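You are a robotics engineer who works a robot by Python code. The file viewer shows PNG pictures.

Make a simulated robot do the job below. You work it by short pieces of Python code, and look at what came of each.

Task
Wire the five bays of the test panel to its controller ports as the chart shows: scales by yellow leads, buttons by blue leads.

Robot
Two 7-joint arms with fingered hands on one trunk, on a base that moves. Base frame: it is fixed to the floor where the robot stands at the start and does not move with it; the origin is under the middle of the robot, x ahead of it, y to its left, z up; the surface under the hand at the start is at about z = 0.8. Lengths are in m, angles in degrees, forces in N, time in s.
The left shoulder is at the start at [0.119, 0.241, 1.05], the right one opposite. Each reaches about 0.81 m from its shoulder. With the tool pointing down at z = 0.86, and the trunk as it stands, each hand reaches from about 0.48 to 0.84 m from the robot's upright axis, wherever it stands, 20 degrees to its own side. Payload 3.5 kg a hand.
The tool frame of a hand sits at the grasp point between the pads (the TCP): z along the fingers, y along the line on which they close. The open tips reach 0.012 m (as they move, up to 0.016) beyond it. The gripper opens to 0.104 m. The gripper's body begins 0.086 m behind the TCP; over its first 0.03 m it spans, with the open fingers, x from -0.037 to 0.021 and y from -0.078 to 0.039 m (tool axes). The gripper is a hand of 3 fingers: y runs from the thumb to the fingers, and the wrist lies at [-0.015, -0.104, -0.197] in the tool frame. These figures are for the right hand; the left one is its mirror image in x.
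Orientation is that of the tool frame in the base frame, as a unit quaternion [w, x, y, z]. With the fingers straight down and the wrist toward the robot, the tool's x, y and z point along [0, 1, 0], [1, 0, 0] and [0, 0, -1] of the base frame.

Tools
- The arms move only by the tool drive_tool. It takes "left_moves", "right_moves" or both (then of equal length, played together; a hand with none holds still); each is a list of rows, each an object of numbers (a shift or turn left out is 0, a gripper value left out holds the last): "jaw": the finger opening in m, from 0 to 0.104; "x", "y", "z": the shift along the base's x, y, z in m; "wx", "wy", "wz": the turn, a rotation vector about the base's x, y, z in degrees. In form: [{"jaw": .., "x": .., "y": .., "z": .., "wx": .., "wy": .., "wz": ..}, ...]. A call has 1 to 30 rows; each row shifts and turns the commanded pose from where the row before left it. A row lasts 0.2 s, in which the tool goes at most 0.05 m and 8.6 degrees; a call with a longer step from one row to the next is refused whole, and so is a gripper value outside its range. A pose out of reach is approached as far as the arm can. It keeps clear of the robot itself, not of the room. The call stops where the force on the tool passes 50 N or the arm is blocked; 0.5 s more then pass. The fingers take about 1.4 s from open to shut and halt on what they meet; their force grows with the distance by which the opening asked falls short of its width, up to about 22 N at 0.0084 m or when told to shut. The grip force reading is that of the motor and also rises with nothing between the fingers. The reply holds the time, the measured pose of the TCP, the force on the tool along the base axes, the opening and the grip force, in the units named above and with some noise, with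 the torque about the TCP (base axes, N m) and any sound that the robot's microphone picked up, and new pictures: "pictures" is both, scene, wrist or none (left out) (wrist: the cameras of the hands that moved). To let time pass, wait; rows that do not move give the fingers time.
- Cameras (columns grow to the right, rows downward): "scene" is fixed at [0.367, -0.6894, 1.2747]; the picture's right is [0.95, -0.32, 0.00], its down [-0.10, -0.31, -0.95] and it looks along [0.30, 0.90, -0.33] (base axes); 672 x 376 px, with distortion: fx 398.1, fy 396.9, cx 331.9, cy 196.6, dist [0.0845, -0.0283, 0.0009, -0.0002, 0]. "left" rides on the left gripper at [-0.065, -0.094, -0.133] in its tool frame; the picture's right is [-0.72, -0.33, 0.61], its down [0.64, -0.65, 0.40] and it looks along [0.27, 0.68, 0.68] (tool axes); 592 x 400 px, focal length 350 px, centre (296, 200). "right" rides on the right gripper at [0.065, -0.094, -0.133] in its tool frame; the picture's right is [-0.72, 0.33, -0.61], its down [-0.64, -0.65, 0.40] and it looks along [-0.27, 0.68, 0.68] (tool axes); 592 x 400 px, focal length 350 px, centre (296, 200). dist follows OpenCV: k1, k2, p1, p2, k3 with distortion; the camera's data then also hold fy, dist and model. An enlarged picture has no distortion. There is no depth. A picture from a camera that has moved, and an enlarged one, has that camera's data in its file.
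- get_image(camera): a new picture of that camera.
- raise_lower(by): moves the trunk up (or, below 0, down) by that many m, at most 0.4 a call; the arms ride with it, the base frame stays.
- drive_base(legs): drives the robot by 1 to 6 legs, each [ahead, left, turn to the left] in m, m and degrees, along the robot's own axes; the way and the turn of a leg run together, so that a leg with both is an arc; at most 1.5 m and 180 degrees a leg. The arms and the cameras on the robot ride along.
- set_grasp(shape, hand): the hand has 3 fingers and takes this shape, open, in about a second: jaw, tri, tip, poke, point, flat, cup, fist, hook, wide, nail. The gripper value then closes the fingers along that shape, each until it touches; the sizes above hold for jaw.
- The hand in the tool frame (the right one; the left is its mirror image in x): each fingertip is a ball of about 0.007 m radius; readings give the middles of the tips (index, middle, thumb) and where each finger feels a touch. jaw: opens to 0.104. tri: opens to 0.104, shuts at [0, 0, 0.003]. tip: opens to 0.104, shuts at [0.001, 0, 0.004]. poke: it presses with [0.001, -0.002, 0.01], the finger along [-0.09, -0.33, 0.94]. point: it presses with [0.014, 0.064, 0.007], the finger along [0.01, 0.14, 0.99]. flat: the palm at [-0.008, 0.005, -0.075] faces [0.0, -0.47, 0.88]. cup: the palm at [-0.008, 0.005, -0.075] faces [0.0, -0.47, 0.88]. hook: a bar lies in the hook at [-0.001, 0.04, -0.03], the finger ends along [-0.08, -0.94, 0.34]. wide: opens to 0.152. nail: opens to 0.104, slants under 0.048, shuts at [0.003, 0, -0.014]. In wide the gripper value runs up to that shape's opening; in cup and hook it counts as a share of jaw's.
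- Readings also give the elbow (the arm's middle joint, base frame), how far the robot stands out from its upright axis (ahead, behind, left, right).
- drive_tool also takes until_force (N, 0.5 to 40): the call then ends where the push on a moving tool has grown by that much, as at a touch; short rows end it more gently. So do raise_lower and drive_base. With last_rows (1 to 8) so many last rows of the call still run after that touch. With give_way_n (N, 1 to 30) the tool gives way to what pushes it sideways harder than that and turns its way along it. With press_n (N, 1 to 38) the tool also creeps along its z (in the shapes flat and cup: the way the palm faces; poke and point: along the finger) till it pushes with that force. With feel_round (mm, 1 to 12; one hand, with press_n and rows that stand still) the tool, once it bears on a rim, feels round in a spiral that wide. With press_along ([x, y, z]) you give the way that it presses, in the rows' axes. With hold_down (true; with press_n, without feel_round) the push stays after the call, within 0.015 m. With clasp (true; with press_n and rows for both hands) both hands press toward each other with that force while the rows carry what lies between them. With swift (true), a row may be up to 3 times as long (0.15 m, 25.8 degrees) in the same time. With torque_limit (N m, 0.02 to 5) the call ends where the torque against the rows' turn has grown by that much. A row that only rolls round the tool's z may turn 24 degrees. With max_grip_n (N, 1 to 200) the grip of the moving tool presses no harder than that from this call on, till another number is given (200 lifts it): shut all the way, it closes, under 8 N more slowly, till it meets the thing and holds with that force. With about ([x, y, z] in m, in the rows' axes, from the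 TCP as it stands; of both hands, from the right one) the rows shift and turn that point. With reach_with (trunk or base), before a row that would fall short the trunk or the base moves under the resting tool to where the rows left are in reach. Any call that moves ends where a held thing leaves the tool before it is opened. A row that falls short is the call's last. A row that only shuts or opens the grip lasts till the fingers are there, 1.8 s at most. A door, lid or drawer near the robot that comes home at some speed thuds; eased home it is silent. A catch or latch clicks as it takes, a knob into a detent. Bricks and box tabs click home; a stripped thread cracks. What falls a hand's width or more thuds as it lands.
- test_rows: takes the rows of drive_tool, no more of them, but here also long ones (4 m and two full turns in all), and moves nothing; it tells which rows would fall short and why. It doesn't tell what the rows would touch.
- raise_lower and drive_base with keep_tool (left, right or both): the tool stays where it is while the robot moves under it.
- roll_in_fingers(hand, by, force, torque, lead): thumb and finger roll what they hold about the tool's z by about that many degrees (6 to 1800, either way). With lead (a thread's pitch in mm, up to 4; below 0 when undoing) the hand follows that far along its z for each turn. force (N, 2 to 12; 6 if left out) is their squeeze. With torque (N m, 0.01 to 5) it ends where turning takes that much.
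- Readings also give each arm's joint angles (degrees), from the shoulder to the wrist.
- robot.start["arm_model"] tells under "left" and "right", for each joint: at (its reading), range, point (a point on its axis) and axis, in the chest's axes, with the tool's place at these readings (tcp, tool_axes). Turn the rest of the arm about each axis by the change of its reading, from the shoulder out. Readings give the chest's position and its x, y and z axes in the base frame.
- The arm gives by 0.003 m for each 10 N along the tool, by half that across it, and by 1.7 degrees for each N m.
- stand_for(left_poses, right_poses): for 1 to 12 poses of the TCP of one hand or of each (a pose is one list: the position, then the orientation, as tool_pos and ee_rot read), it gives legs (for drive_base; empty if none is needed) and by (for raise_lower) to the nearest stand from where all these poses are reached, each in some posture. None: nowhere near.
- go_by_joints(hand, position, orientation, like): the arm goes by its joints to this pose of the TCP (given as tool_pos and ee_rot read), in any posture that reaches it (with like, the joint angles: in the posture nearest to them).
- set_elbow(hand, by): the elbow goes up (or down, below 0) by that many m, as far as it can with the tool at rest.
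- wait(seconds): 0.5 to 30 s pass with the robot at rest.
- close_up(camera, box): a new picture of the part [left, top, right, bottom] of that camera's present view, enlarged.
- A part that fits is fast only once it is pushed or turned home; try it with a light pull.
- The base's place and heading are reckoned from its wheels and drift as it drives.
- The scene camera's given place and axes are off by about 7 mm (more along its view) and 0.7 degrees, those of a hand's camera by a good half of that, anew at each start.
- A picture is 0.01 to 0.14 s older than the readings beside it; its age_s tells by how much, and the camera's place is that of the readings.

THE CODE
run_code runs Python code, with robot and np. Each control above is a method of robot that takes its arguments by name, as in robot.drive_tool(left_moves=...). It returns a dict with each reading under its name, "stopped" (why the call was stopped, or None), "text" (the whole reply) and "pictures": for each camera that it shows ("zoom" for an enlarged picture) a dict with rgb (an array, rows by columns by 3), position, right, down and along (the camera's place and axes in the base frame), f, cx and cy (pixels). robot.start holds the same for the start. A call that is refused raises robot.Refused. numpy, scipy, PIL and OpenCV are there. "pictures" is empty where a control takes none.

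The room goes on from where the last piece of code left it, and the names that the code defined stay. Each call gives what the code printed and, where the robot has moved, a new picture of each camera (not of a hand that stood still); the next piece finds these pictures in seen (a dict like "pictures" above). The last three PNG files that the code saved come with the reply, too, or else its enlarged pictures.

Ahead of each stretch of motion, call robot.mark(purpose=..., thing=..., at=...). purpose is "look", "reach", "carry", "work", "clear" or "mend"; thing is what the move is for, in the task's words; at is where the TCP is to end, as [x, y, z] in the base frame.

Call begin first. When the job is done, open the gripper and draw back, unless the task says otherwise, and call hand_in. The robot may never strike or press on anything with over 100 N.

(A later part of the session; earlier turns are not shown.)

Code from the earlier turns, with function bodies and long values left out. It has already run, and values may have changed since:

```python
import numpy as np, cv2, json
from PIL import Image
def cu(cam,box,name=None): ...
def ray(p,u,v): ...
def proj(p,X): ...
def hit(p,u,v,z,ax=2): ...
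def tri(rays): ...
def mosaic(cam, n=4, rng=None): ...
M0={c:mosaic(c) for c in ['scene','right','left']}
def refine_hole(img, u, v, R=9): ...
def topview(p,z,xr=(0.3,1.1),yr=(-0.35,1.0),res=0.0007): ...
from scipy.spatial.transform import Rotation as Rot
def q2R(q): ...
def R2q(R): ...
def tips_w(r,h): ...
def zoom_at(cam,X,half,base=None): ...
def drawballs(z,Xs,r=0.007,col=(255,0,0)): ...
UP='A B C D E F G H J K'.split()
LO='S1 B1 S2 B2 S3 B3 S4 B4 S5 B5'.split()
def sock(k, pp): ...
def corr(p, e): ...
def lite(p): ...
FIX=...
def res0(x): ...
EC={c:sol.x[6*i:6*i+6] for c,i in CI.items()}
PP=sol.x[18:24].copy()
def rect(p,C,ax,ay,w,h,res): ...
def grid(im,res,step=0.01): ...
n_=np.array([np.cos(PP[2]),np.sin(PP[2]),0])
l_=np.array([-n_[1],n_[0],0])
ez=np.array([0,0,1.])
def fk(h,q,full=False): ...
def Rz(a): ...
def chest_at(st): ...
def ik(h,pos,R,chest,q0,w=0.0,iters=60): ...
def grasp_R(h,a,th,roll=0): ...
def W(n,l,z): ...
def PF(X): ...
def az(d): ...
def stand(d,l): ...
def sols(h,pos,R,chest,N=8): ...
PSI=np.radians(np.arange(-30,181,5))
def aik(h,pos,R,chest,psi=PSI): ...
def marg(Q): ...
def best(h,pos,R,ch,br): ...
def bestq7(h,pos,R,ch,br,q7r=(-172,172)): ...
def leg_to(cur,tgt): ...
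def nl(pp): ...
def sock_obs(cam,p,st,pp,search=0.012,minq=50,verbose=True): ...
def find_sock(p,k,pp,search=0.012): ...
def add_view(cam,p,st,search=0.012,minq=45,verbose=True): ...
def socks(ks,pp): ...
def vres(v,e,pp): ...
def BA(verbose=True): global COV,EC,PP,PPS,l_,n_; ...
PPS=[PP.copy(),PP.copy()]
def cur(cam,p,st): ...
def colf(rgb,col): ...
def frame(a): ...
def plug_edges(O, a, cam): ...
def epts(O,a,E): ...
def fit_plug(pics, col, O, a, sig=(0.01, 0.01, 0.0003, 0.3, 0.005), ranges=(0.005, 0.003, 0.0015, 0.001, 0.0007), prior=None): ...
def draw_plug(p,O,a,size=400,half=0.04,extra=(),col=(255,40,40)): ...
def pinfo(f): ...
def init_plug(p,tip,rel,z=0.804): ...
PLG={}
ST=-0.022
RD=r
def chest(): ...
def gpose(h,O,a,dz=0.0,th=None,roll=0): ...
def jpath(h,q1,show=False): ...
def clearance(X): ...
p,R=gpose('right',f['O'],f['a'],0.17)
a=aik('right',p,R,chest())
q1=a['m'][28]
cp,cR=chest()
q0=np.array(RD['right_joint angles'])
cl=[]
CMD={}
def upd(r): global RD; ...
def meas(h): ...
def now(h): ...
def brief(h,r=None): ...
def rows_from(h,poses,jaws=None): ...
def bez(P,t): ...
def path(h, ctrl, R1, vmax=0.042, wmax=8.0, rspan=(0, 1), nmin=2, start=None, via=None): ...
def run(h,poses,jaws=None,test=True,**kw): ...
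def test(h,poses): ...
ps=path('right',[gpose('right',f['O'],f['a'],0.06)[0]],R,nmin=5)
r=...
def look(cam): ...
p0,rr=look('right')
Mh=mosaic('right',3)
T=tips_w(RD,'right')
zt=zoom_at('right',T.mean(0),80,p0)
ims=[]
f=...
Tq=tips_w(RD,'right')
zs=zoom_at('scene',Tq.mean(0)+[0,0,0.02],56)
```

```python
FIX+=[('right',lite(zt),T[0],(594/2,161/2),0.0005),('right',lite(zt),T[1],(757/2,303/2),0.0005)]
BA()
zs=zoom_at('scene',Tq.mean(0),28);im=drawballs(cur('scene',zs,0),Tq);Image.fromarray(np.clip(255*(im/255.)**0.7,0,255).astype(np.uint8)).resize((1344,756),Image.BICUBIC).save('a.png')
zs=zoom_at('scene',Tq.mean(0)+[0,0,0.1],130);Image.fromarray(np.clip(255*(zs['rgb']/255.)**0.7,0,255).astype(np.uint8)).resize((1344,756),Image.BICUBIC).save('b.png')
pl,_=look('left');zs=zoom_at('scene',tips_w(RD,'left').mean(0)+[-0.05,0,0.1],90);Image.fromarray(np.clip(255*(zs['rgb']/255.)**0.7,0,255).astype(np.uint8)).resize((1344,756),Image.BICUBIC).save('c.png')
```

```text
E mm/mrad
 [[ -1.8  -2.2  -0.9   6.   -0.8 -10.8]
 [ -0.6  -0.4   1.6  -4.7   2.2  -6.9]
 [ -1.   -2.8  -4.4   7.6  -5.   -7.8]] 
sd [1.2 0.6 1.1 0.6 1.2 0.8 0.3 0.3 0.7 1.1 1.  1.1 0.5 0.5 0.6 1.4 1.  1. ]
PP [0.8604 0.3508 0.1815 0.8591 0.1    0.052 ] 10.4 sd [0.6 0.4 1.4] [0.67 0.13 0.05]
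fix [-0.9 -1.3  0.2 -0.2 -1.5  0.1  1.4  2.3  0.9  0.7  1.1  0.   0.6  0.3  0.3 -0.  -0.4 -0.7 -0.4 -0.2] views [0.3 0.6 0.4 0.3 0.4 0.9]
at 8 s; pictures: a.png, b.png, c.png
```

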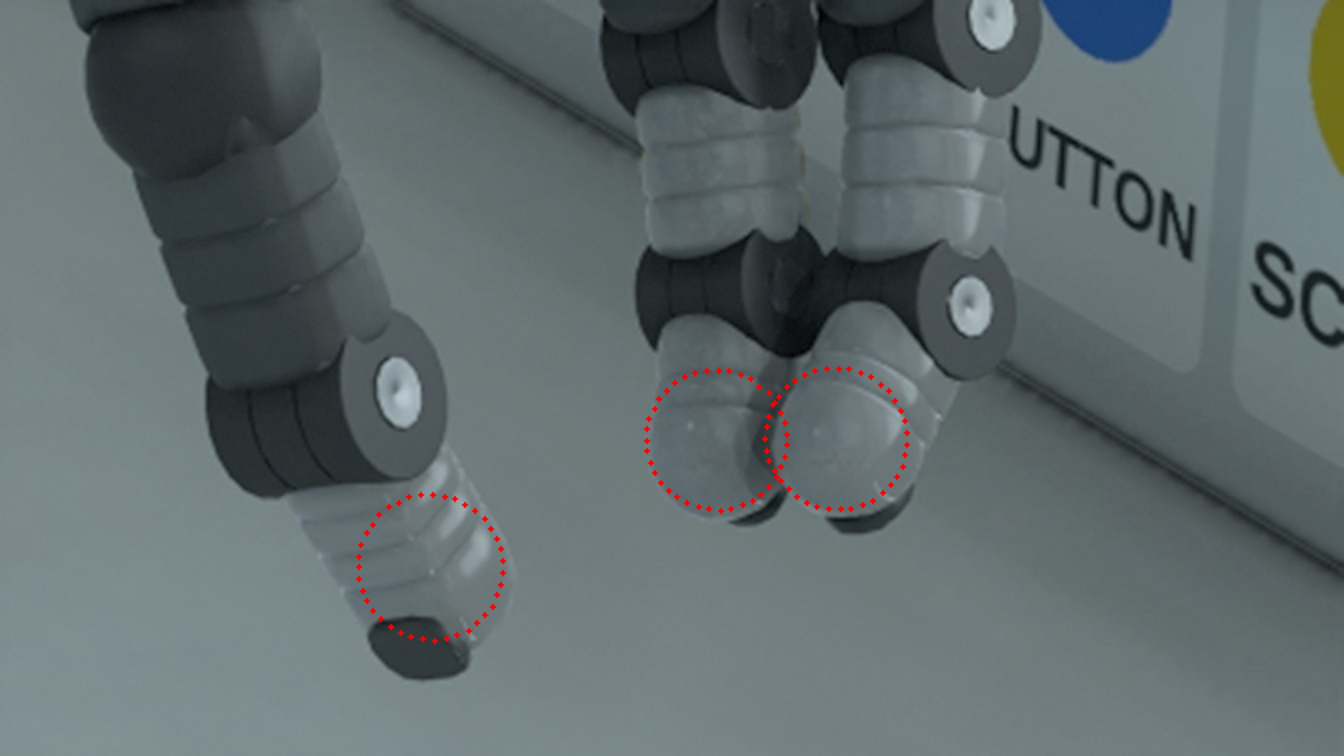

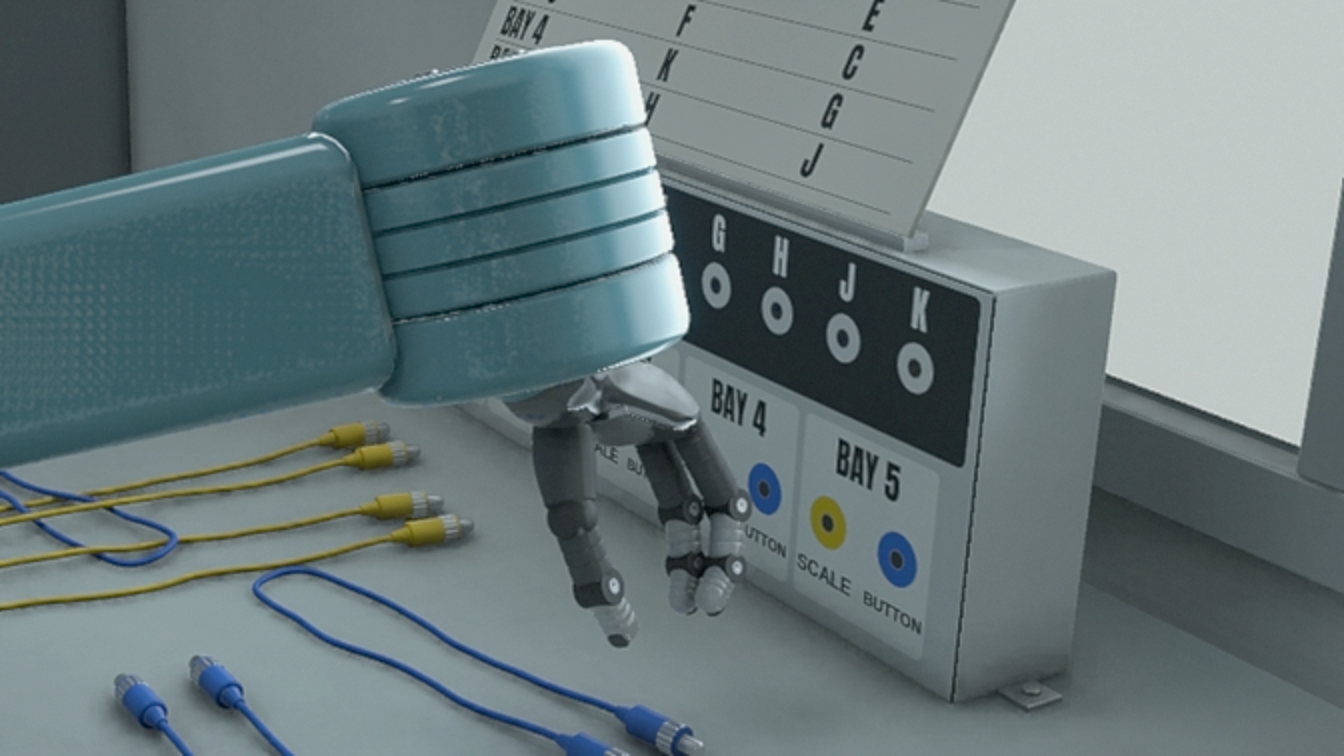

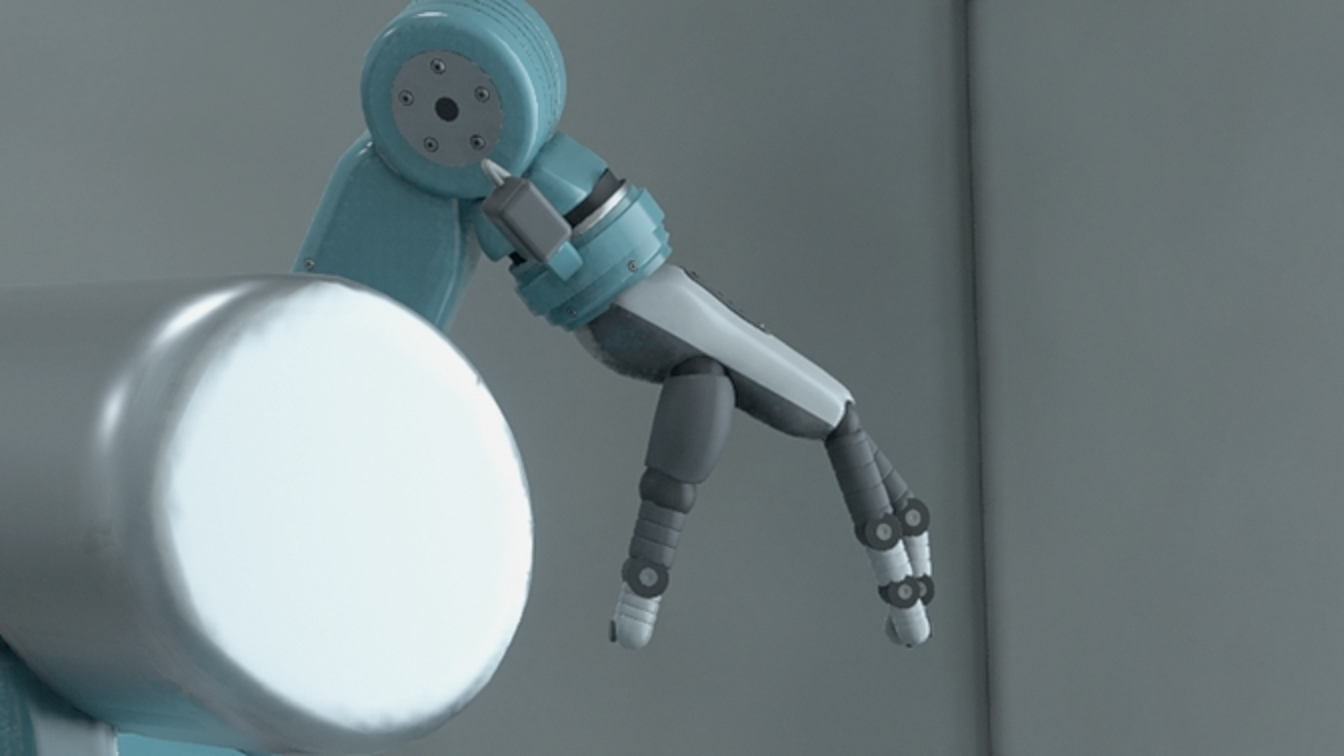

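```python
ZP=0.8063;TH=17;ROLL={'right':3.5,'left':-3.5};ZG=0.8150
def gpose(h,O,a,dz=0.0,th=None):
    a=np.array([a[0],a[1],0]);a/=np.linalg.norm(a)
    R=grasp_R(h,a,TH if th is None else th,ROLL[h]);p=np.array([*(O+ST*a)[:2],ZG+dz])
    return p+0.0007*np.array([*R[:2,1],0]),R
def refit(cam,nm,p=None,half=60,show=True,**kw):
    p=p or look(cam)[0];O=PLG[nm]['O'].copy();O[2]=ZP;a=PLG[nm]['a']
    z=cur(cam,zoom_at(cam,O-0.018*a,half,p),len(PPS)-1)
    f=fit_plug([z],nm[0],O,a,**kw)
    print(nm,pinfo(f),'moved',(f['x']*[1e3,1e3,1e3,57,57]).round(1));PLG[nm]=f
    return draw_plug(z,f['O'],f['a'],600,0.04)
im=refit('right','Ba1');refit('right','Ba2')
f=PLG['Ba1'];p,R=gpose('right',f['O'],f['a'],0.004)
ps=path('right',[p+[0,0,0.025],p],R,vmax=0.03,rspan=(0,0.6));r=run('right',ps,[0.026]*len(ps))
ps=[(p-[0,0,0.001*(i+1)],R) for i in range(9)];r=run('right',ps,until_force=2.0);print(r['text'])
zs=zoom_at('scene',p,28);Image.fromarray(np.clip(255*(zs['rgb']/255.)**0.7,0,255).astype(np.uint8)).resize((1344,756),Image.BICUBIC).save('a.png')
```

```text
Ba1 O [-0.1432 -0.2586  0.8062] az -76.4 pitch 0.0 n [24, 10, 11, 6] res [0.05, -0.01, 0.07, 0.1] sd [0.2 0.2 0.3 0.4 0.3] moved [ 0.8 -0.5 -0.1 -0.5 -0. ]
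Ba2 O [-0.1826 -0.2681  0.8062] az -76.5 pitch -0.0 n [24, 10, 10, 6] res [0.06, -0.02, 0.07, 0.08] sd [0.2 0.1 0.3 0.3 0.3] moved [ 0.8 -0.5 -0.1 -0.4 -0. ]
t 9.1 stopped None | PF [-0.1463 -0.2369  0.8188] F [0.5 0.  0.3] w 0.0249 g 0.1 q [120, 41, -116, 117, 46, -68, 71] err [ 1.4  0.2 -0.2] 0.2
   > right joints allow a turn about the tool's z of: [120.0, -210.0]
t 11.1 stopped stopped in row 7 (right hand): the force on the tool changed by as much as was asked; the commanded pose now lies on the row's line, as far along as the tool got | PF [-0.1463 -0.2366  0.8146] F [0.  0.6 0.1] w 0.0251 g 0.1 q [120, 41, -116, 117, 45, -68, 71] 
   > right joints allow a turn about the tool's z of: [120.0, -210.0]
   > stopped in row 7 (right hand): the force on the tool changed by as much as was asked; the commanded pose now lies on the row's line, as far along as the tool got
clock: 11.1
left_tool_pos: [0.5347, 0.6226, 1.207]
left_ee_rot: [0.0, 0.644, 0.765, 0.0]
left_force: [0.8, 0.5, 0.3]
left_ft_torque: [-0.01, 0.0, 0.03]
left_grip_width: 0.1033
left_gripper_force: 0.1
left_shape: jaw
left_fingertips: [[-0.0058, 0.0588, 0.0036], [0.0111, 0.0591, 0.0039], [-0.0001, -0.0593, 0.0017]]
left_joint angles: [148.2, 61.2, -68.9, 90.6, 92.9, -115.5, 30.5]
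left_elbow: [0.3035, 0.7013, 1.1694]
right_tool_pos: [0.7592, 0.0917, 0.8146]
right_ee_rot: [0.14, 0.541, 0.827, -0.055]
right_force: [-0.1, 0.6, 0.1]
right_ft_torque: [0.0, 0.0, 0.02]
right_grip_width: 0.0251
right_gripper_force: 0.1
right_shape: jaw
right_fingertips: [[0.0062, 0.0199, 0.004], [-0.0115, 0.0195, 0.0037], [0.0005, -0.0212, 0.0033]]
right_joint angles: [119.8, 41.0, -116.0, 117.4, 45.0, -68.5, 71.4]
right_elbow: [0.574, -0.1754, 1.0933]
right joints allow a turn about the tool's z of: [120.0, -210.0]
trunk travel left (down, up): [-0.148, 0.606]
robot x, y, heading: [0.1502, 0.1769, 9.9]
stands out: [0.641, 0.24, 0.561, 0.49]
chest position: [0.2498, 0.1932, 1.0535]
chest axes: [[0.9459, 0.1636, -0.2801], [-0.1705, 0.9854, 0.0], [0.276, 0.0478, 0.96]]
stopped in row 7 (right hand): the force on the tool changed by as much as was asked; the commanded pose now lies on the row's line, as far along as the tool got
at 11 s; pictures: scene, right, a.png
```

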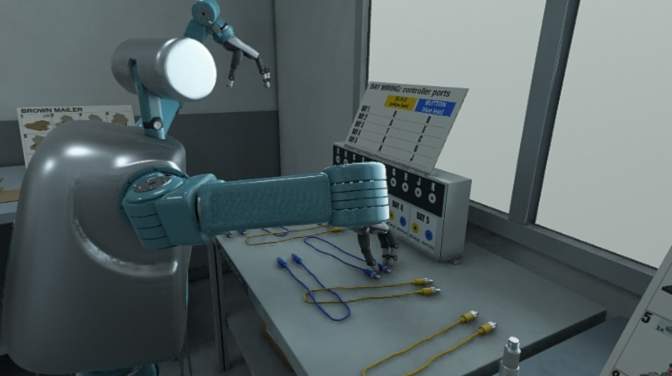

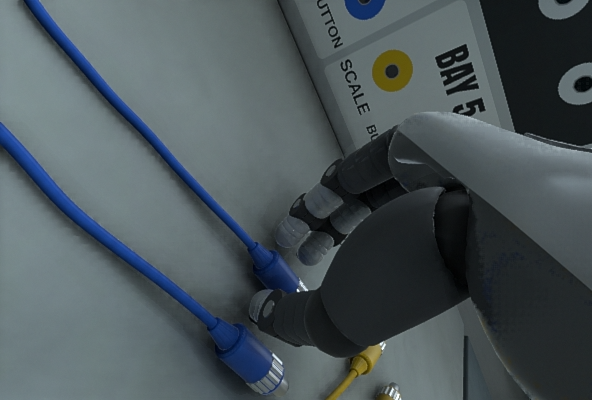

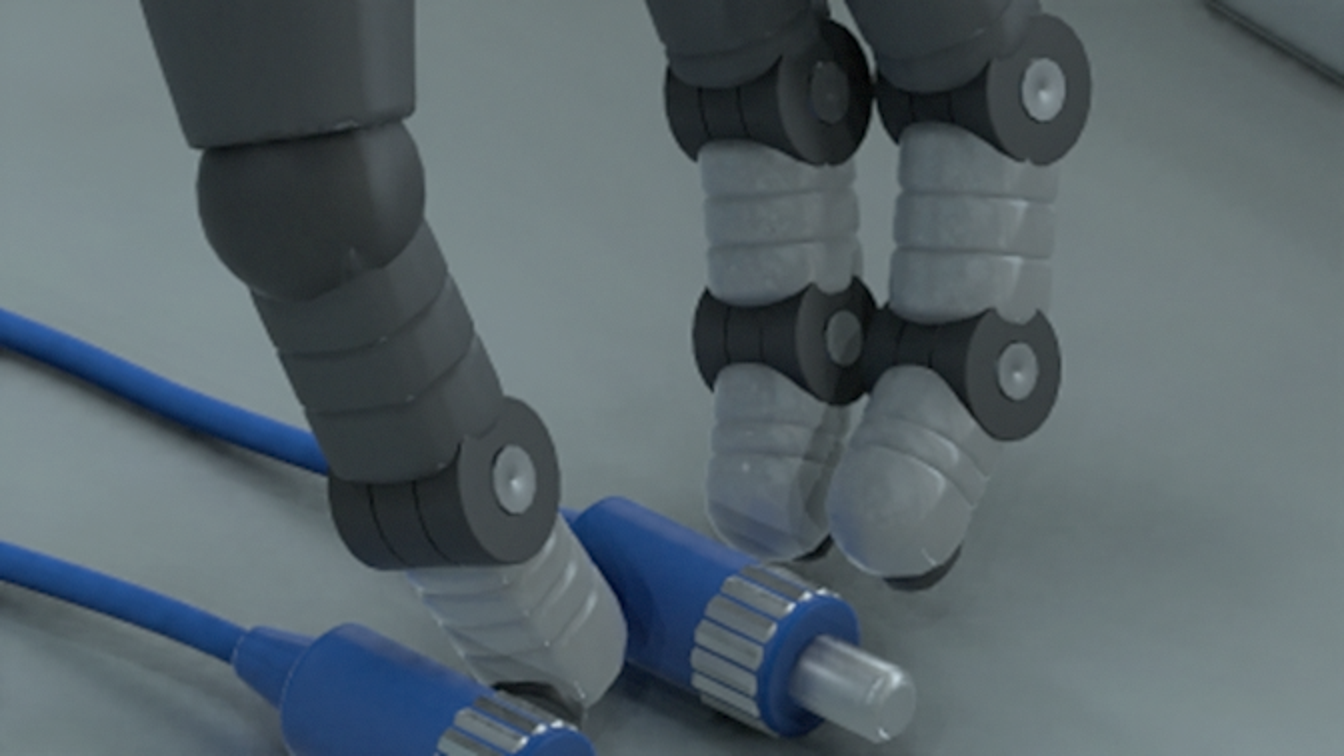

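```python
r=upd(robot.drive_tool(right_moves=[dict(jaw=0.0)]));brief('right');print(r['right_fingertips'],r['right_force'],r['right_ft_torque'])
def gam(im,g=0.7): return np.clip(255*(im/255.)**g,0,255).astype(np.uint8)
zs=zoom_at('scene',meas('right')[0],28);Image.fromarray(gam(zs['rgb'])).resize((1344,756),Image.BICUBIC).save('a.png')
p0,_=look('right');z=cur('right',zoom_at('right',meas('right')[0],70,p0),1);f=fit_plug([z,cur('scene',zs,0)],'B',PLG['Ba1']['O'],PLG['Ba1']['a'],sig=(0.003,0.003,0.002,0.1,0.1));print(pinfo(f))
Image.fromarray(draw_plug(z,f['O'],f['a'],800,0.035)).save('b.png')
```

```text
t 12.7 stopped None | PF [-0.1464 -0.2367  0.8149] F [0.7 0.2 0.4] w 0.009 g 21.9 q [120, 41, -116, 117, 45, -69, 71] 
   > right_touch: [[0.0055, 0.0057, 0.0044], [-0.0088, 0.005, 0.0072], [0.0012, -0.0079, 0.0037]]
   > right joints allow a turn about the tool's z of: [120.0, -210.0]
[[0.0056, 0.01, 0.004], [-0.0113, 0.0094, 0.0033], [0.0004, -0.0118, 0.0021]] [0.7, 0.3, 0.4] [-0.02, -0.04, 0.0]
O [-0.1436 -0.2581  0.8072] az -79.4 pitch 0.9 n [7, 10, 4, 6] res [0.08, 0.06, 0.05, 0.02] sd [0.5 0.4 0.4 2.7 2.9]
at 13 s; pictures: scene, right, a.png, b.png
```

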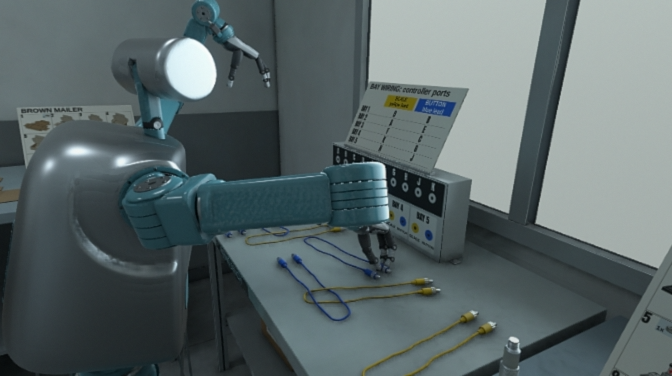

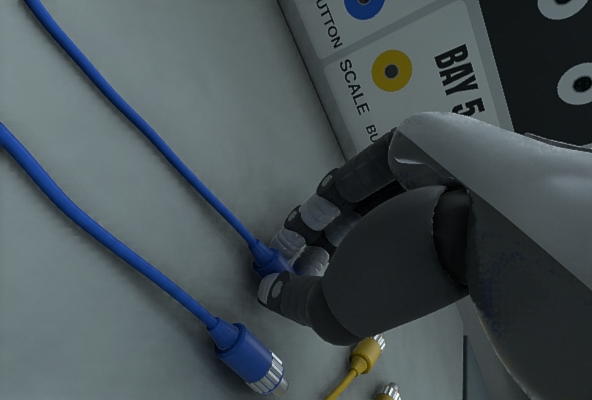

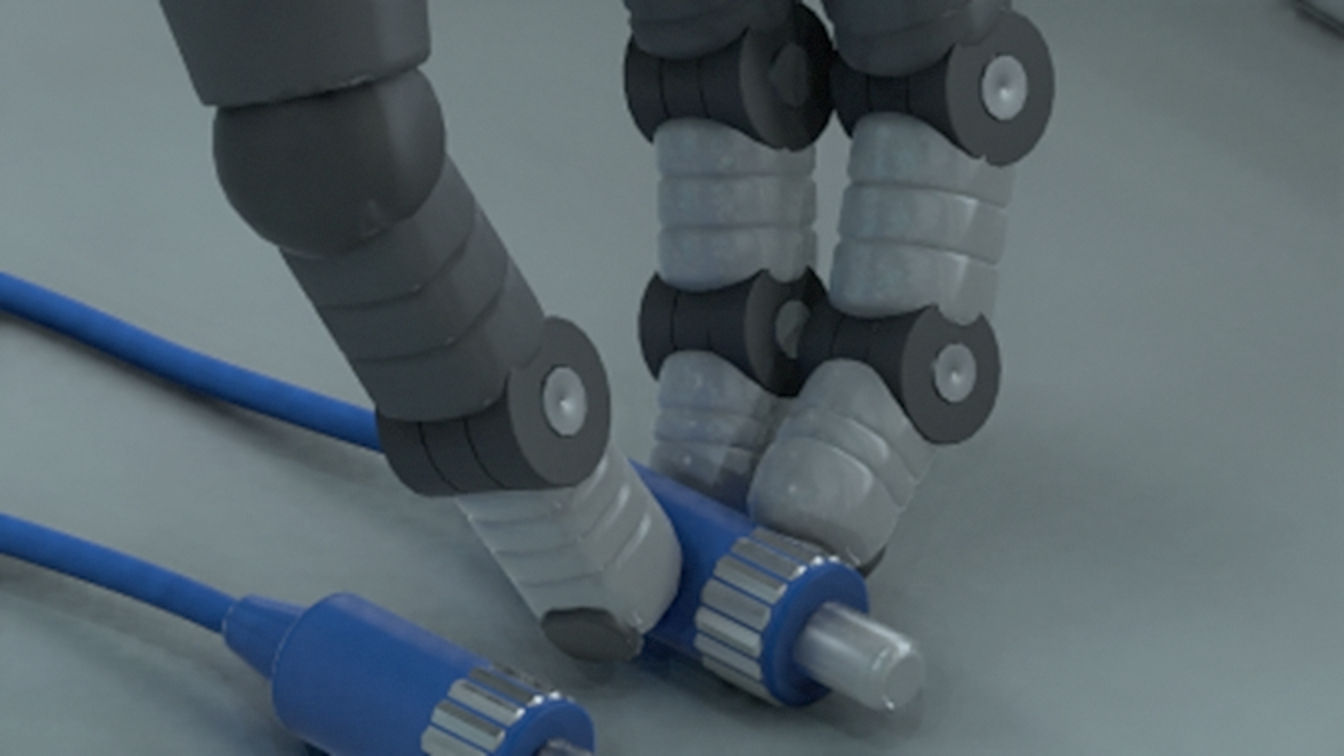

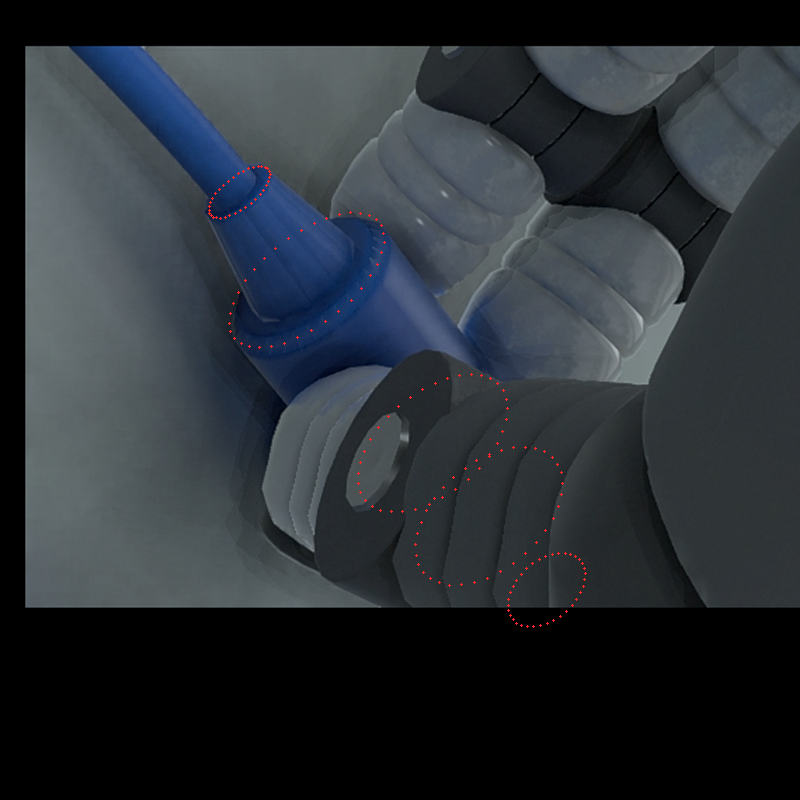

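```python
HELD={}
def set_held(h,O,a):
    p,R=meas(h);HELD[h]=(R.T@(O-p),R.T@a)
def align(R,v,w):
    v=v/np.linalg.norm(v);c=np.cross(v,w);s=np.linalg.norm(c)
    return R if s<1e-9 else Rot.from_rotvec(c/s*np.arctan2(s,v@w)).as_matrix()@R
def ipose(h,k,back,roll=None,off=(0,0)):
    Oh,ah=HELD[h];R=grasp_R(h,n_,TH,ROLL[h] if roll is None else roll);R=align(R,R@ah,n_)
    return sock(k,PP)-back*n_+off[0]*l_+off[1]*ez-R@Oh,R
set_held('right',f['O'],f['a']);print(HELD)
p1,R1=ipose('right','B5',0.025);p0,_=now('right')
ps=path('right',[p0+[0,0,0.06],p1-0.05*n_+[0,0,0.01],p1],R1,vmax=0.035,rspan=(0.08,0.9));print(len(ps),test('right',ps))
robot.mark(purpose='carry',thing='blue lead plug to bay 5 button socket',at=ipose('right','B5',0)[0].tolist())
r=run('right',ps);print(r['right_fingertips'])
zs=zoom_at('scene',meas('right')[0],28);Image.fromarray(gam(zs['rgb'])).resize((1344,756),Image.BICUBIC).save('a.png')
```

```text
{'right': (array([-0.0183, -0.0028,  0.0135]), array([-0.9605, -0.0534,  0.2732]))}
13 every row is in reach
right fingertips at the last pose, as now bent (base frame): [[0.85, 0.122, 0.861], [0.865, 0.124, 0.867], [0.859, 0.101, 0.863]]
t 16.1 stopped stopped in row 13 (right hand): the held thing left the tool; the commanded pose is now the measured one | PF [-0.0478 -0.2326  0.8675] F [-0.1 -0.9 -0.9] w 0.0 g 12.1 q [107, 34, -92, 57, 129, -64, -84] 
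   > right joints allow a turn about the tool's z of: [40.0, -30.0]
   > stopped in row 13 (right hand): the held thing left the tool; the commanded pose is now the measured one
[[0.0062, 0.0055, 0.0038], [-0.0107, 0.0037, 0.0046], [-0.0007, -0.0056, 0.0026]]
at 16 s; pictures: scene, right, a.png
```

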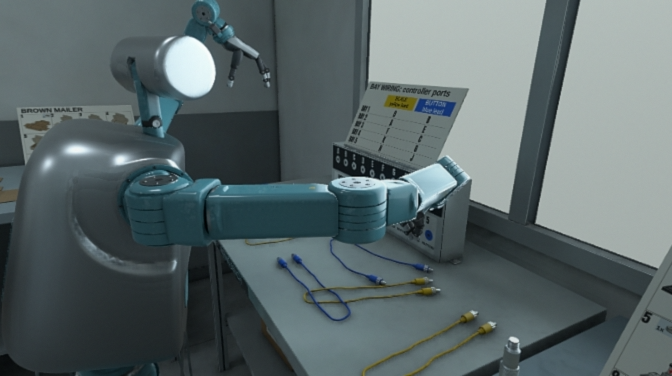

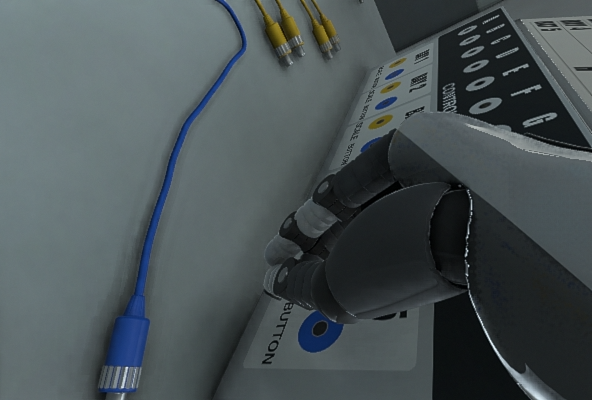

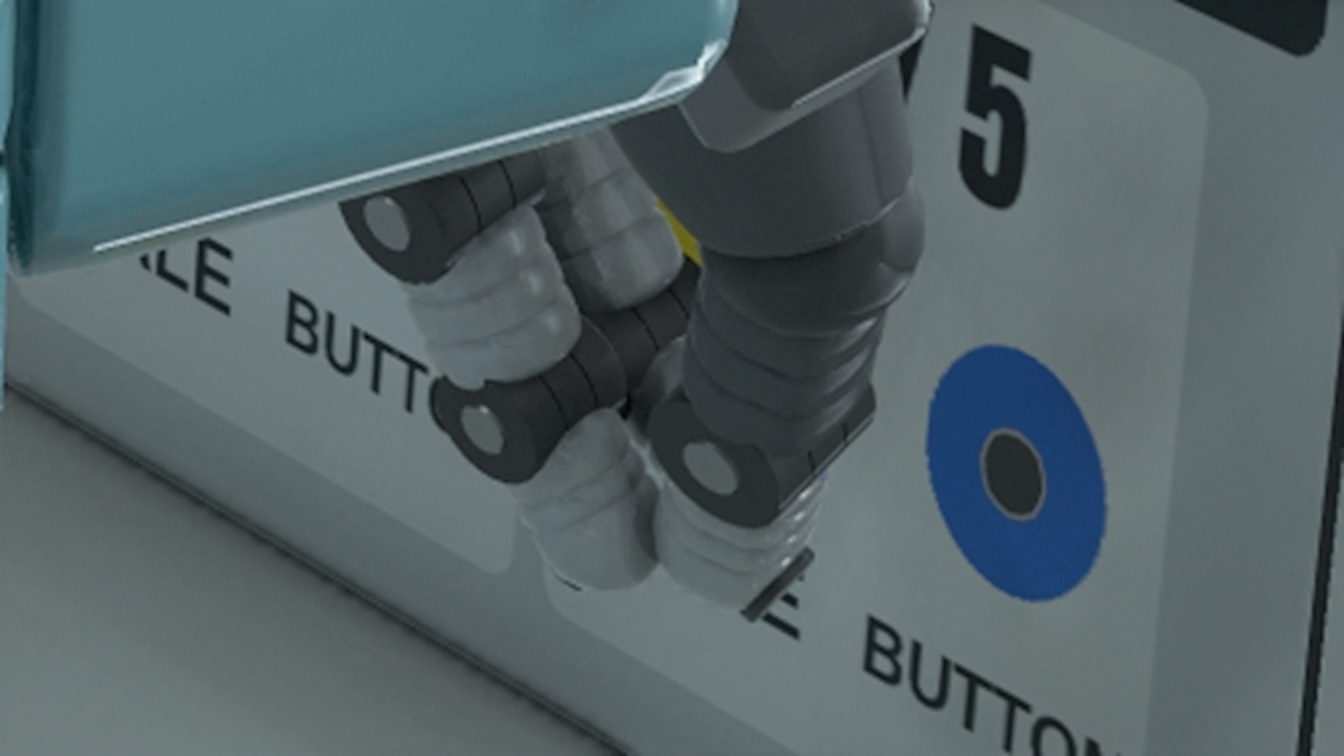

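```python
p0,_=look('right');Mh=mosaic('right',3);add_view('right',Mh,1);BA()
c0=cur('right',p0,1);Ch=cur('right',Mh,1)
O,a=init_plug(c0,(117,405),(138,295),ZP);t=hit(c0,138,295,ZP);O=t+0.04*a
Ms=mosaic('scene',4,(200,180,520,376));Cs=cur('scene',Ms,0)
f=fit_plug([Ch,Cs],'B',O,a,sig=(0.01,0.01,0.003,0.3,0.002));print(pinfo(f));PLG['Ba1']=f
Image.fromarray(np.hstack([draw_plug(p,f['O'],f['a'],600) for p in(Ch,Cs)])).save('a.png')
def topP(p,z=None,nr=(-0.47,0.02),lr=(-0.6,0.6),res=0.0007):
    z=ZP-0.004 if z is None else z
    im=rect(p,W(np.mean(nr),np.mean(lr),z),-l_,n_,lr[1]-lr[0],nr[1]-nr[0],res);im=gam(im,0.8)
    for x in np.arange(np.ceil(nr[0]*10)/10,nr[1],0.1):
        r=int((nr[1]-x)/res);im[r,::3]=255;cv2.putText(im,'%.1f'%x,(2,r-3),0,0.6,(255,0,0),2)
    for y in np.arange(np.ceil(lr[0]*10)/10,lr[1],0.1):
        r=min(im.shape[1]-1,int((lr[1]-y)/res));im[::3,r]=255;cv2.putText(im,'%.1f'%y,(r+2,18),0,0.6,(255,0,0),2)
    return im
Image.fromarray(np.vstack([topP(Cs),topP(cur('scene',M0['scene'],0))])).save('b.png')
```

```text
right A(-2.8,1.7|52) B(-2.7,1.6|61) C(-2.6,1.5|64) D(-2.5,1.4|69) E(-2.3,1.3|72) F(-2.2,1.2|72) S1(-3.2,2.0|46) B1(-2.9,1.9|50) S2(-2.8,1.7|51) B2(-2.5,1.6|59) S3(-2.5,1.6|66) B5(-1.7,1.1|50)
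E mm/mrad
 [[ -1.6  -2.3  -1.4   5.6  -0.9 -10.8]
 [ -0.2  -0.4   2.8  -4.5   1.   -7.4]
 [ -0.7  -3.2  -4.    7.   -5.2  -8.3]] 
sd [1.1 0.6 0.9 0.6 1.2 0.7 0.3 0.3 0.4 1.  0.7 0.9 0.5 0.5 0.5 1.3 0.9 0.9]
PP [0.8611 0.3506 0.1824 0.8587 0.1    0.052 ] 10.45 sd [0.3 0.3 1.2] [0.42 0.09 0.04]
fix [-1.  -1.3  0.  -0.2 -1.5 -0.1  1.3  2.1  0.9  0.7  1.1  0.1  0.2  0.6 -0.1  0.4 -0.7 -0.5 -0.5  0.2] views [0.3 0.7 0.4 0.3 0.6 0.8 0.5]
O [-0.053  -0.2993  0.8054] az -61.0 pitch 0.0 n [47, 20, 14, 12] res [0.02, -0.01, 0.14, 0.03] sd [0.1 0.1 0.1 0.3 0.1]
at 16 s; pictures: a.png, b.png
```

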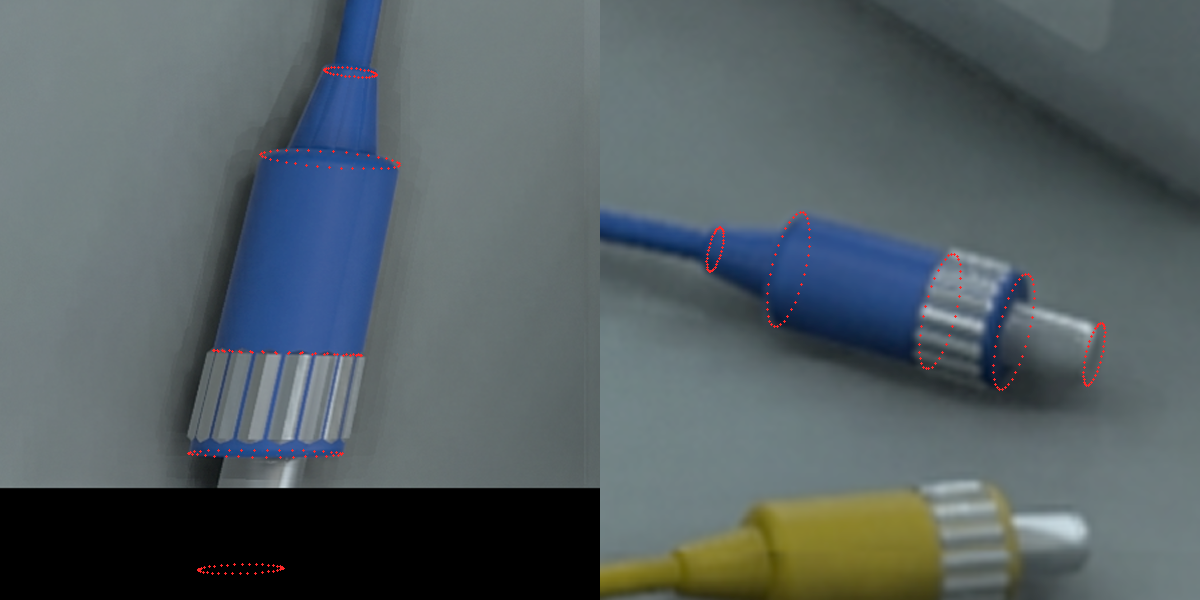

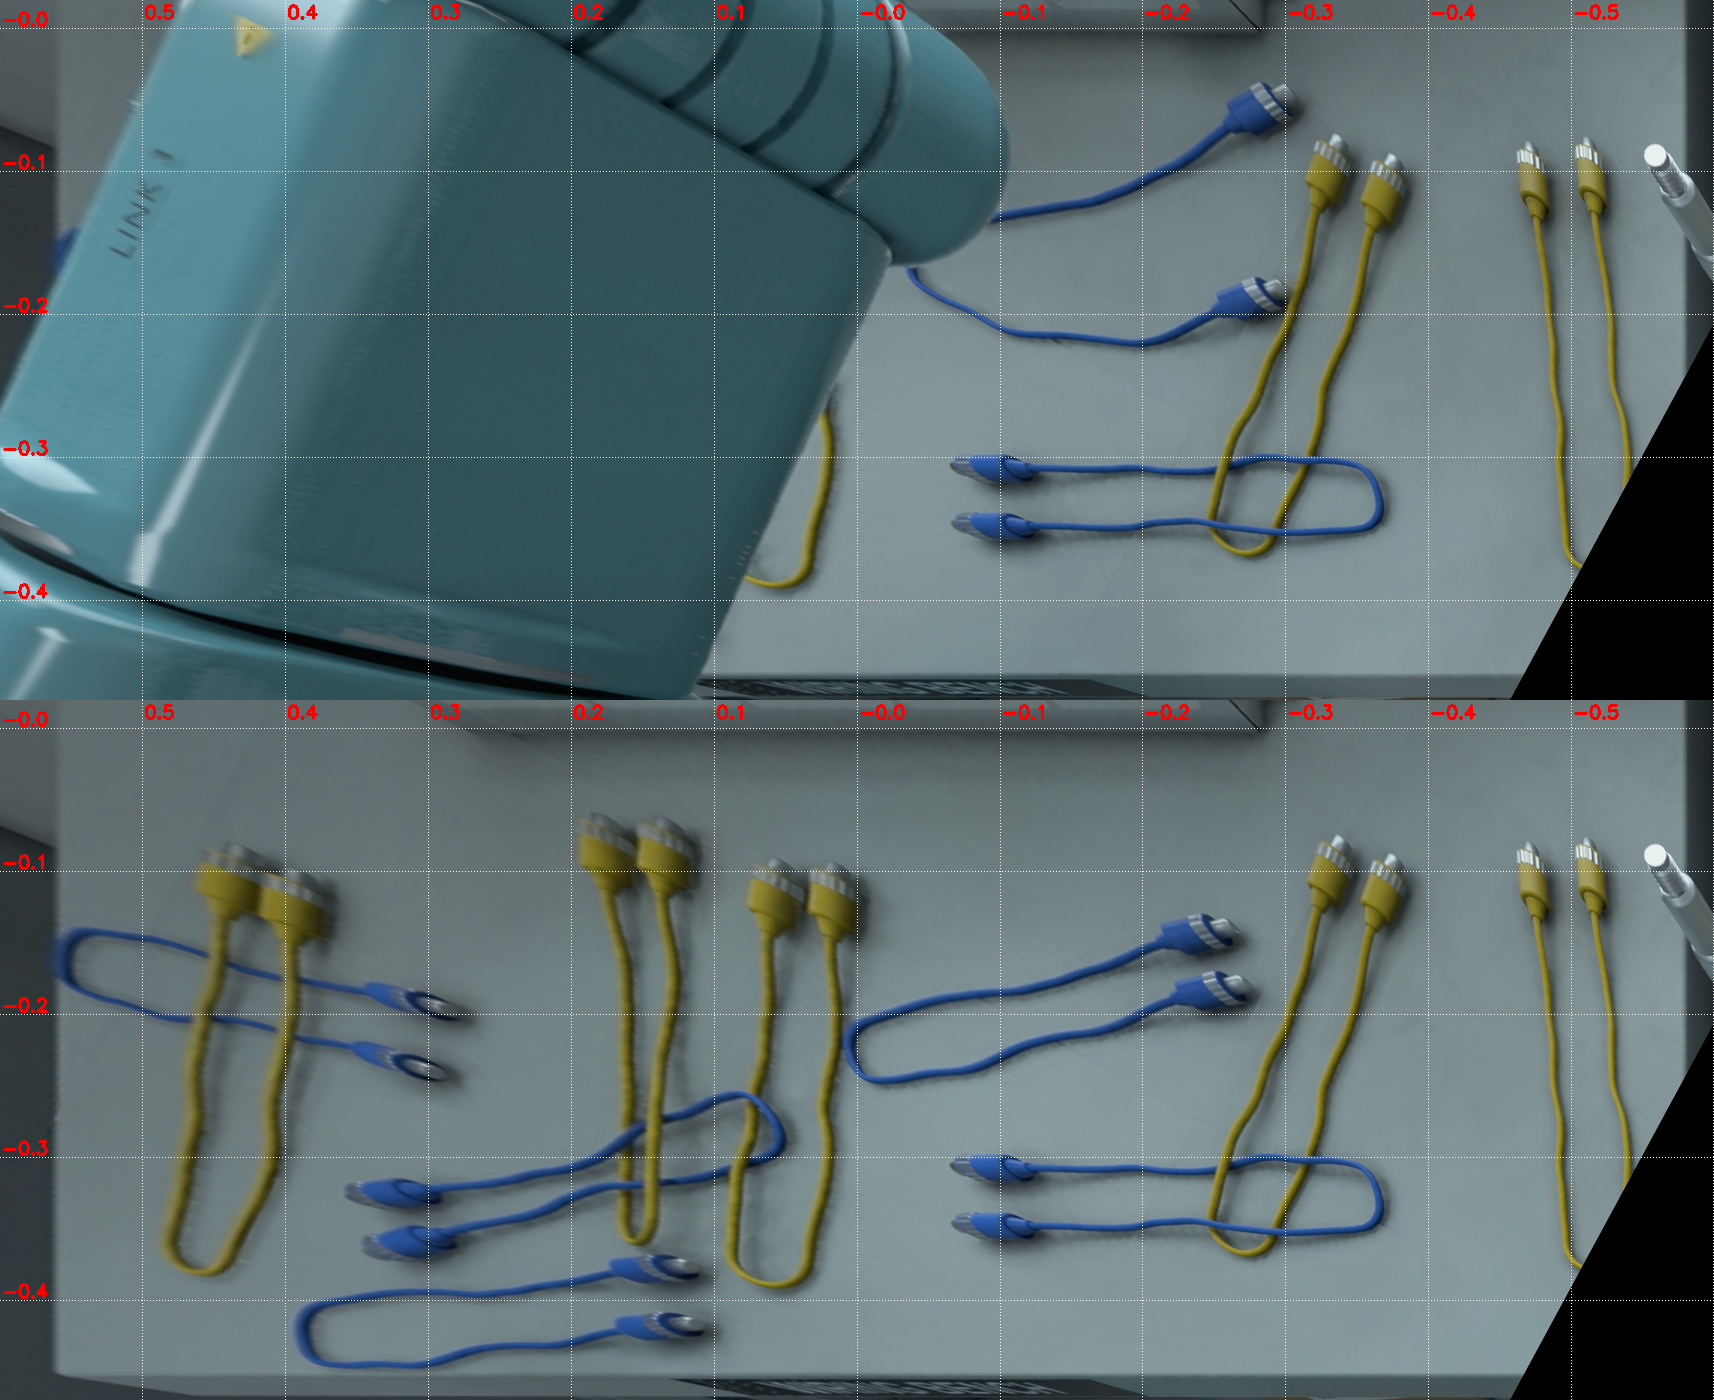

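```python
robot.mark(purpose='mend',thing='blue lead plug that slipped onto the bench',at=(PLG['Ba1']['O']-0.018*PLG['Ba1']['a']).tolist())
r=upd(robot.set_grasp(shape='tip',hand='right'));brief('right');print(r['right_fingertips'],r['right_shape'])
zs=zoom_at('scene',meas('right')[0]+[0,0,0.02],56);Image.fromarray(gam(zs['rgb'])).resize((1344,756),Image.BICUBIC).save('a.png')
```

```text
t 17.0 stopped None | PF [-0.0486 -0.2324  0.8676] F [ 0.2  1.  -0.3] w 0.0971 g 0.1 q [107, 34, -92, 57, 129, -64, -84] 
[[0.0006, 0.0573, 0.003], [-0.0095, -0.0045, -0.046], [-0.0002, -0.0562, 0.003]] tip
at 17 s; pictures: scene, right, a.png
```

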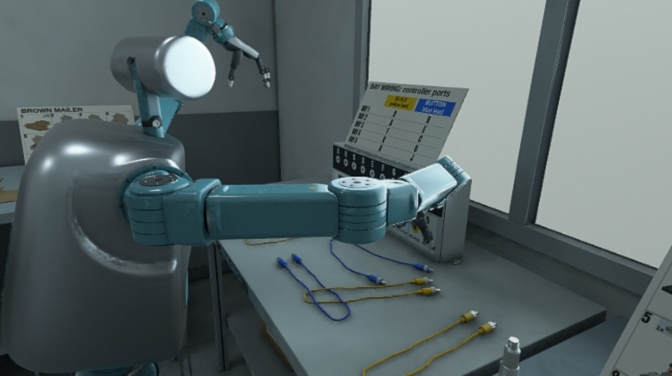

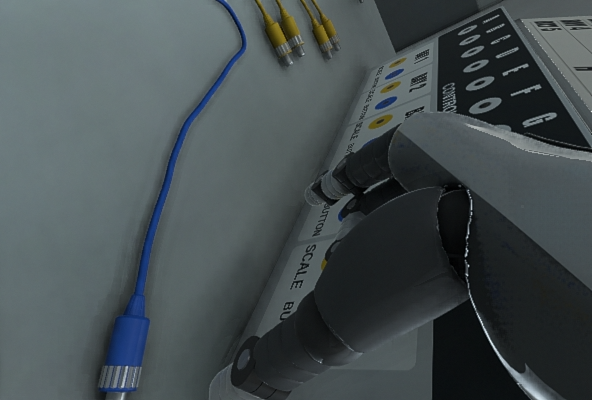

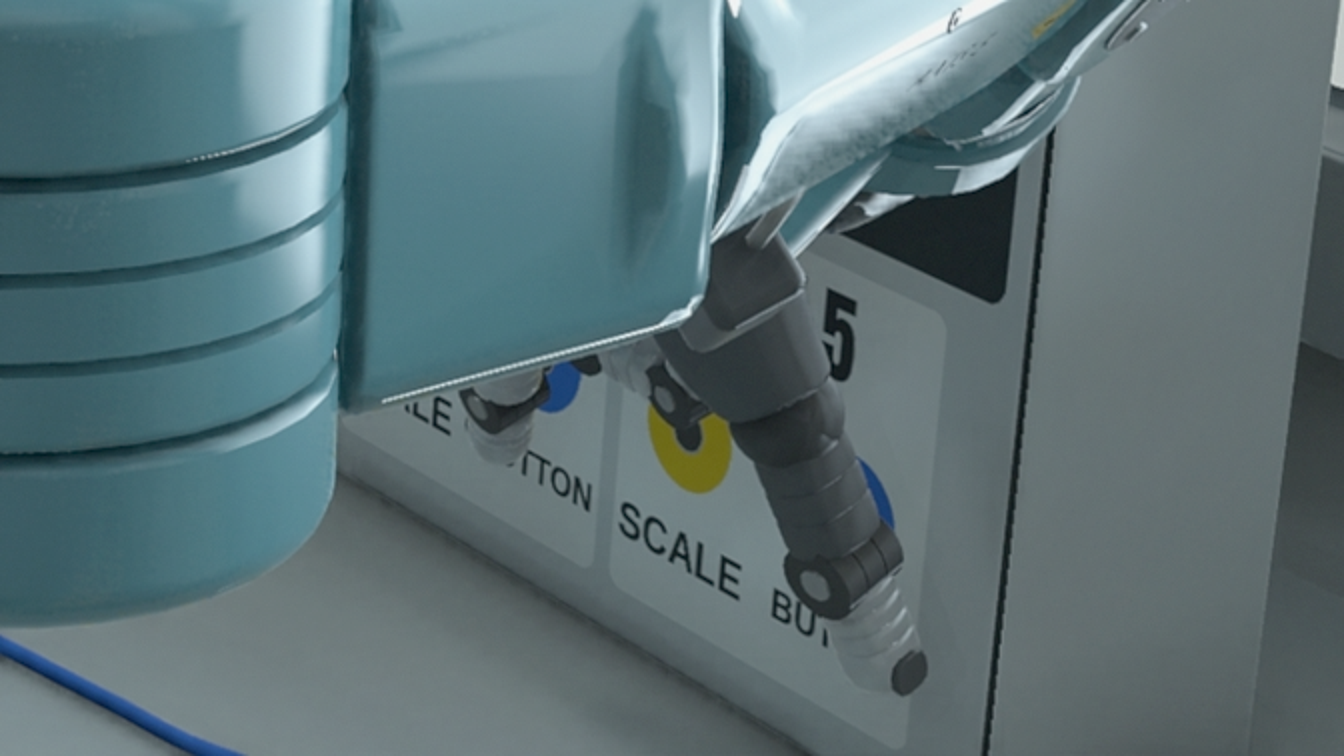

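```python
ZP=0.8056
def bq(h,pos,R,ch,br='m'):
    a=aik(h,pos,R,ch)
    if a is None: return -99,None
    m=marg(a[br]);m[a['el'][:,2]<0.91]=-99
    i=m.argmax();return int(m[i]),a[br][i].round().astype(int).tolist(),PF(a['el'][i]).round(2).tolist(),int(np.degrees(PSI[i]))
PL={'Ba1':(-0.06,-0.283,-61),'Ba2':(-0.19,-0.275,-70),'Y1':(-0.115,-0.476,5),'Y2':(-0.11,-0.335,-20),'Bb':(-0.311,-0.105,91),'Y3':(-0.13,0.01,-5),'Y4':(-0.095,0.15,0),'Y5':(-0.12,0.42,-8),'Bc':(-0.324,0.33,95),'Bd':(-0.378,0.147,-85),'Be':(-0.21,0.315,-100)}
for th in(50,40):
    print('theta',th)
    for h in('right','left'):
        for k,(n,l,a) in PL.items():
            b=bq(h,W(n,l,0.81),grasp_R(h,az(a),th),chest())
            if b[0]>-30: print(h,k,b)
        print(h,{k:bq(h,sock(k,PP)-0.02*n_,grasp_R(h,n_,th),chest())[0] for k in LO+UP})
print(bq('right',sock('B5',PP)-0.02*n_,grasp_R('right',n_,50),chest()))
```

```text
theta 50
right Ba1 (40, [103, 36, -106, 101, 23, -75, 37], [-0.36, -0.44, 1.03], 100)
right Ba2 (18, [118, 30, -126, 126, 32, -97, 68], [-0.35, -0.42, 1.09], 115)
right Y1 (46, [43, 59, -13, 77, 109, -66, -126], [-0.52, -0.54, 0.92], 59)
right Y2 (30, [47, 60, -37, 114, 47, -41, -42], [-0.51, -0.54, 0.92], 70)
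right Bb (27, [75, 38, -66, 98, 125, -87, -144], [-0.39, -0.45, 0.93], 70)
right Y3 (40, [80, 18, -80, 103, 22, -55, -9], [-0.35, -0.35, 0.93], 70)
right Y4 (15, [91, -8, -90, 68, 31, -40, -9], [-0.33, -0.22, 0.97], 80)
right {'S1': -99, 'B1': -9, 'S2': 11, 'B2': 23, 'S3': 32, 'B3': 41, 'S4': 50, 'B4': 56, 'S5': 55, 'B5': 56, 'A': -99, 'B': -7, 'C': 11, 'D': 23, 'E': 33, 'F': 42, 'G': 50, 'H': 56, 'J': 55, 'K': 56}
left Ba2 (9, [94, -14, -91, 37, 141, -62, -146], [-0.33, 0.09, 0.99], 85)
left Y2 (0, [92, -24, -90, 38, 79, -24, -66], [-0.36, 0.05, 0.99], 80)
left Bb (-8, [105, -31, -110, 74, 65, -124, 85], [-0.37, 0.01, 1.04], 105)
left Y3 (31, [72, 40, -68, 113, 44, -42, -38], [-0.4, 0.37, 0.92], 70)
left Y4 (36, [60, 54, -50, 107, 68, -38, -65], [-0.46, 0.43, 0.92], 70)
left Y5 (38, [43, 58, -6, 68, 109, -76, -133], [-0.51, 0.45, 0.92], 55)
left Bc (-3, [117, 56, -132, 147, 31, -117, 80], [-0.42, 0.43, 1.07], 110)
left Bd (23, [47, 65, -39, 117, 127, -91, -148], [-0.51, 0.46, 0.94], 75)
left {'S1': 61, 'B1': 56, 'S2': 54, 'B2': 54, 'S3': 55, 'B3': 49, 'S4': 40, 'B4': 31, 'S5': 21, 'B5': 9, 'A': 60, 'B': 56, 'C': 54, 'D': 53, 'E': 55, 'F': 49, 'G': 41, 'H': 31, 'J': 21, 'K': 9}
theta 40
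right Ba1 (44, [101, 39, -98, 100, 31, -69, 33], [-0.37, -0.46, 1.03], 95)
right Ba2 (16, [96, 44, -96, 127, 25, -98, 49], [-0.38, -0.47, 1.01], 90)
right Y1 (47, [60, 63, -36, 71, 115, -68, -120], [-0.5, -0.55, 0.96], 70)
right Y2 (35, [51, 56, -34, 109, 61, -51, -48], [-0.49, -0.53, 0.92], 65)
right Bb (31, [88, 37, -80, 98, 127, -83, -138], [-0.37, -0.44, 0.97], 80)
right Y3 (41, [94, 18, -91, 99, 39, -48, -2], [-0.33, -0.35, 0.99], 85)
right Y4 (13, [96, -10, -92, 61, 53, -38, -18], [-0.33, -0.21, 1.0], 85)
right {'S1': -99, 'B1': -99, 'S2': 5, 'B2': 19, 'S3': 29, 'B3': 38, 'S4': 46, 'B4': 54, 'S5': 60, 'B5': 64, 'A': -99, 'B': -99, 'C': 4, 'D': 18, 'E': 29, 'F': 38, 'G': 46, 'H': 53, 'J': 59, 'K': 61}
left Bb (-3, [108, -26, -107, 84, 68, -118, 94], [-0.35, 0.04, 1.05], 105)
left Y3 (36, [72, 36, -62, 108, 58, -52, -45], [-0.39, 0.35, 0.92], 65)
left Y4 (42, [64, 49, -47, 102, 75, -51, -67], [-0.44, 0.41, 0.92], 65)
left Y5 (41, [65, 67, -43, 63, 123, -73, -130], [-0.49, 0.46, 0.98], 75)
left Bc (-5, [36, 62, -38, 150, 9, -119, 40], [-0.53, 0.46, 0.91], 70)
left Bd (24, [64, 66, -57, 119, 125, -88, -140], [-0.49, 0.46, 0.97], 80)
left Be (-1, [113, 32, -149, 35, 159, -117, 146], [-0.34, 0.34, 1.06], 145)
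left {'S1': 60, 'B1': 64, 'S2': 62, 'B2': 60, 'S3': 54, 'B3': 46, 'S4': 37, 'B4': 28, 'S5': 17, 'B5': 2, 'A': 55, 'B': 58, 'C': 63, 'D': 59, 'E': 53, 'F': 45, 'G': 37, 'H': 28, 'J': 17, 'K': 0}
(56, [70, 38, -43, 87, 74, -51, -79], [-0.4, -0.46, 0.92], 55)
at 17 s; pictures: none, as the robot has not moved
```

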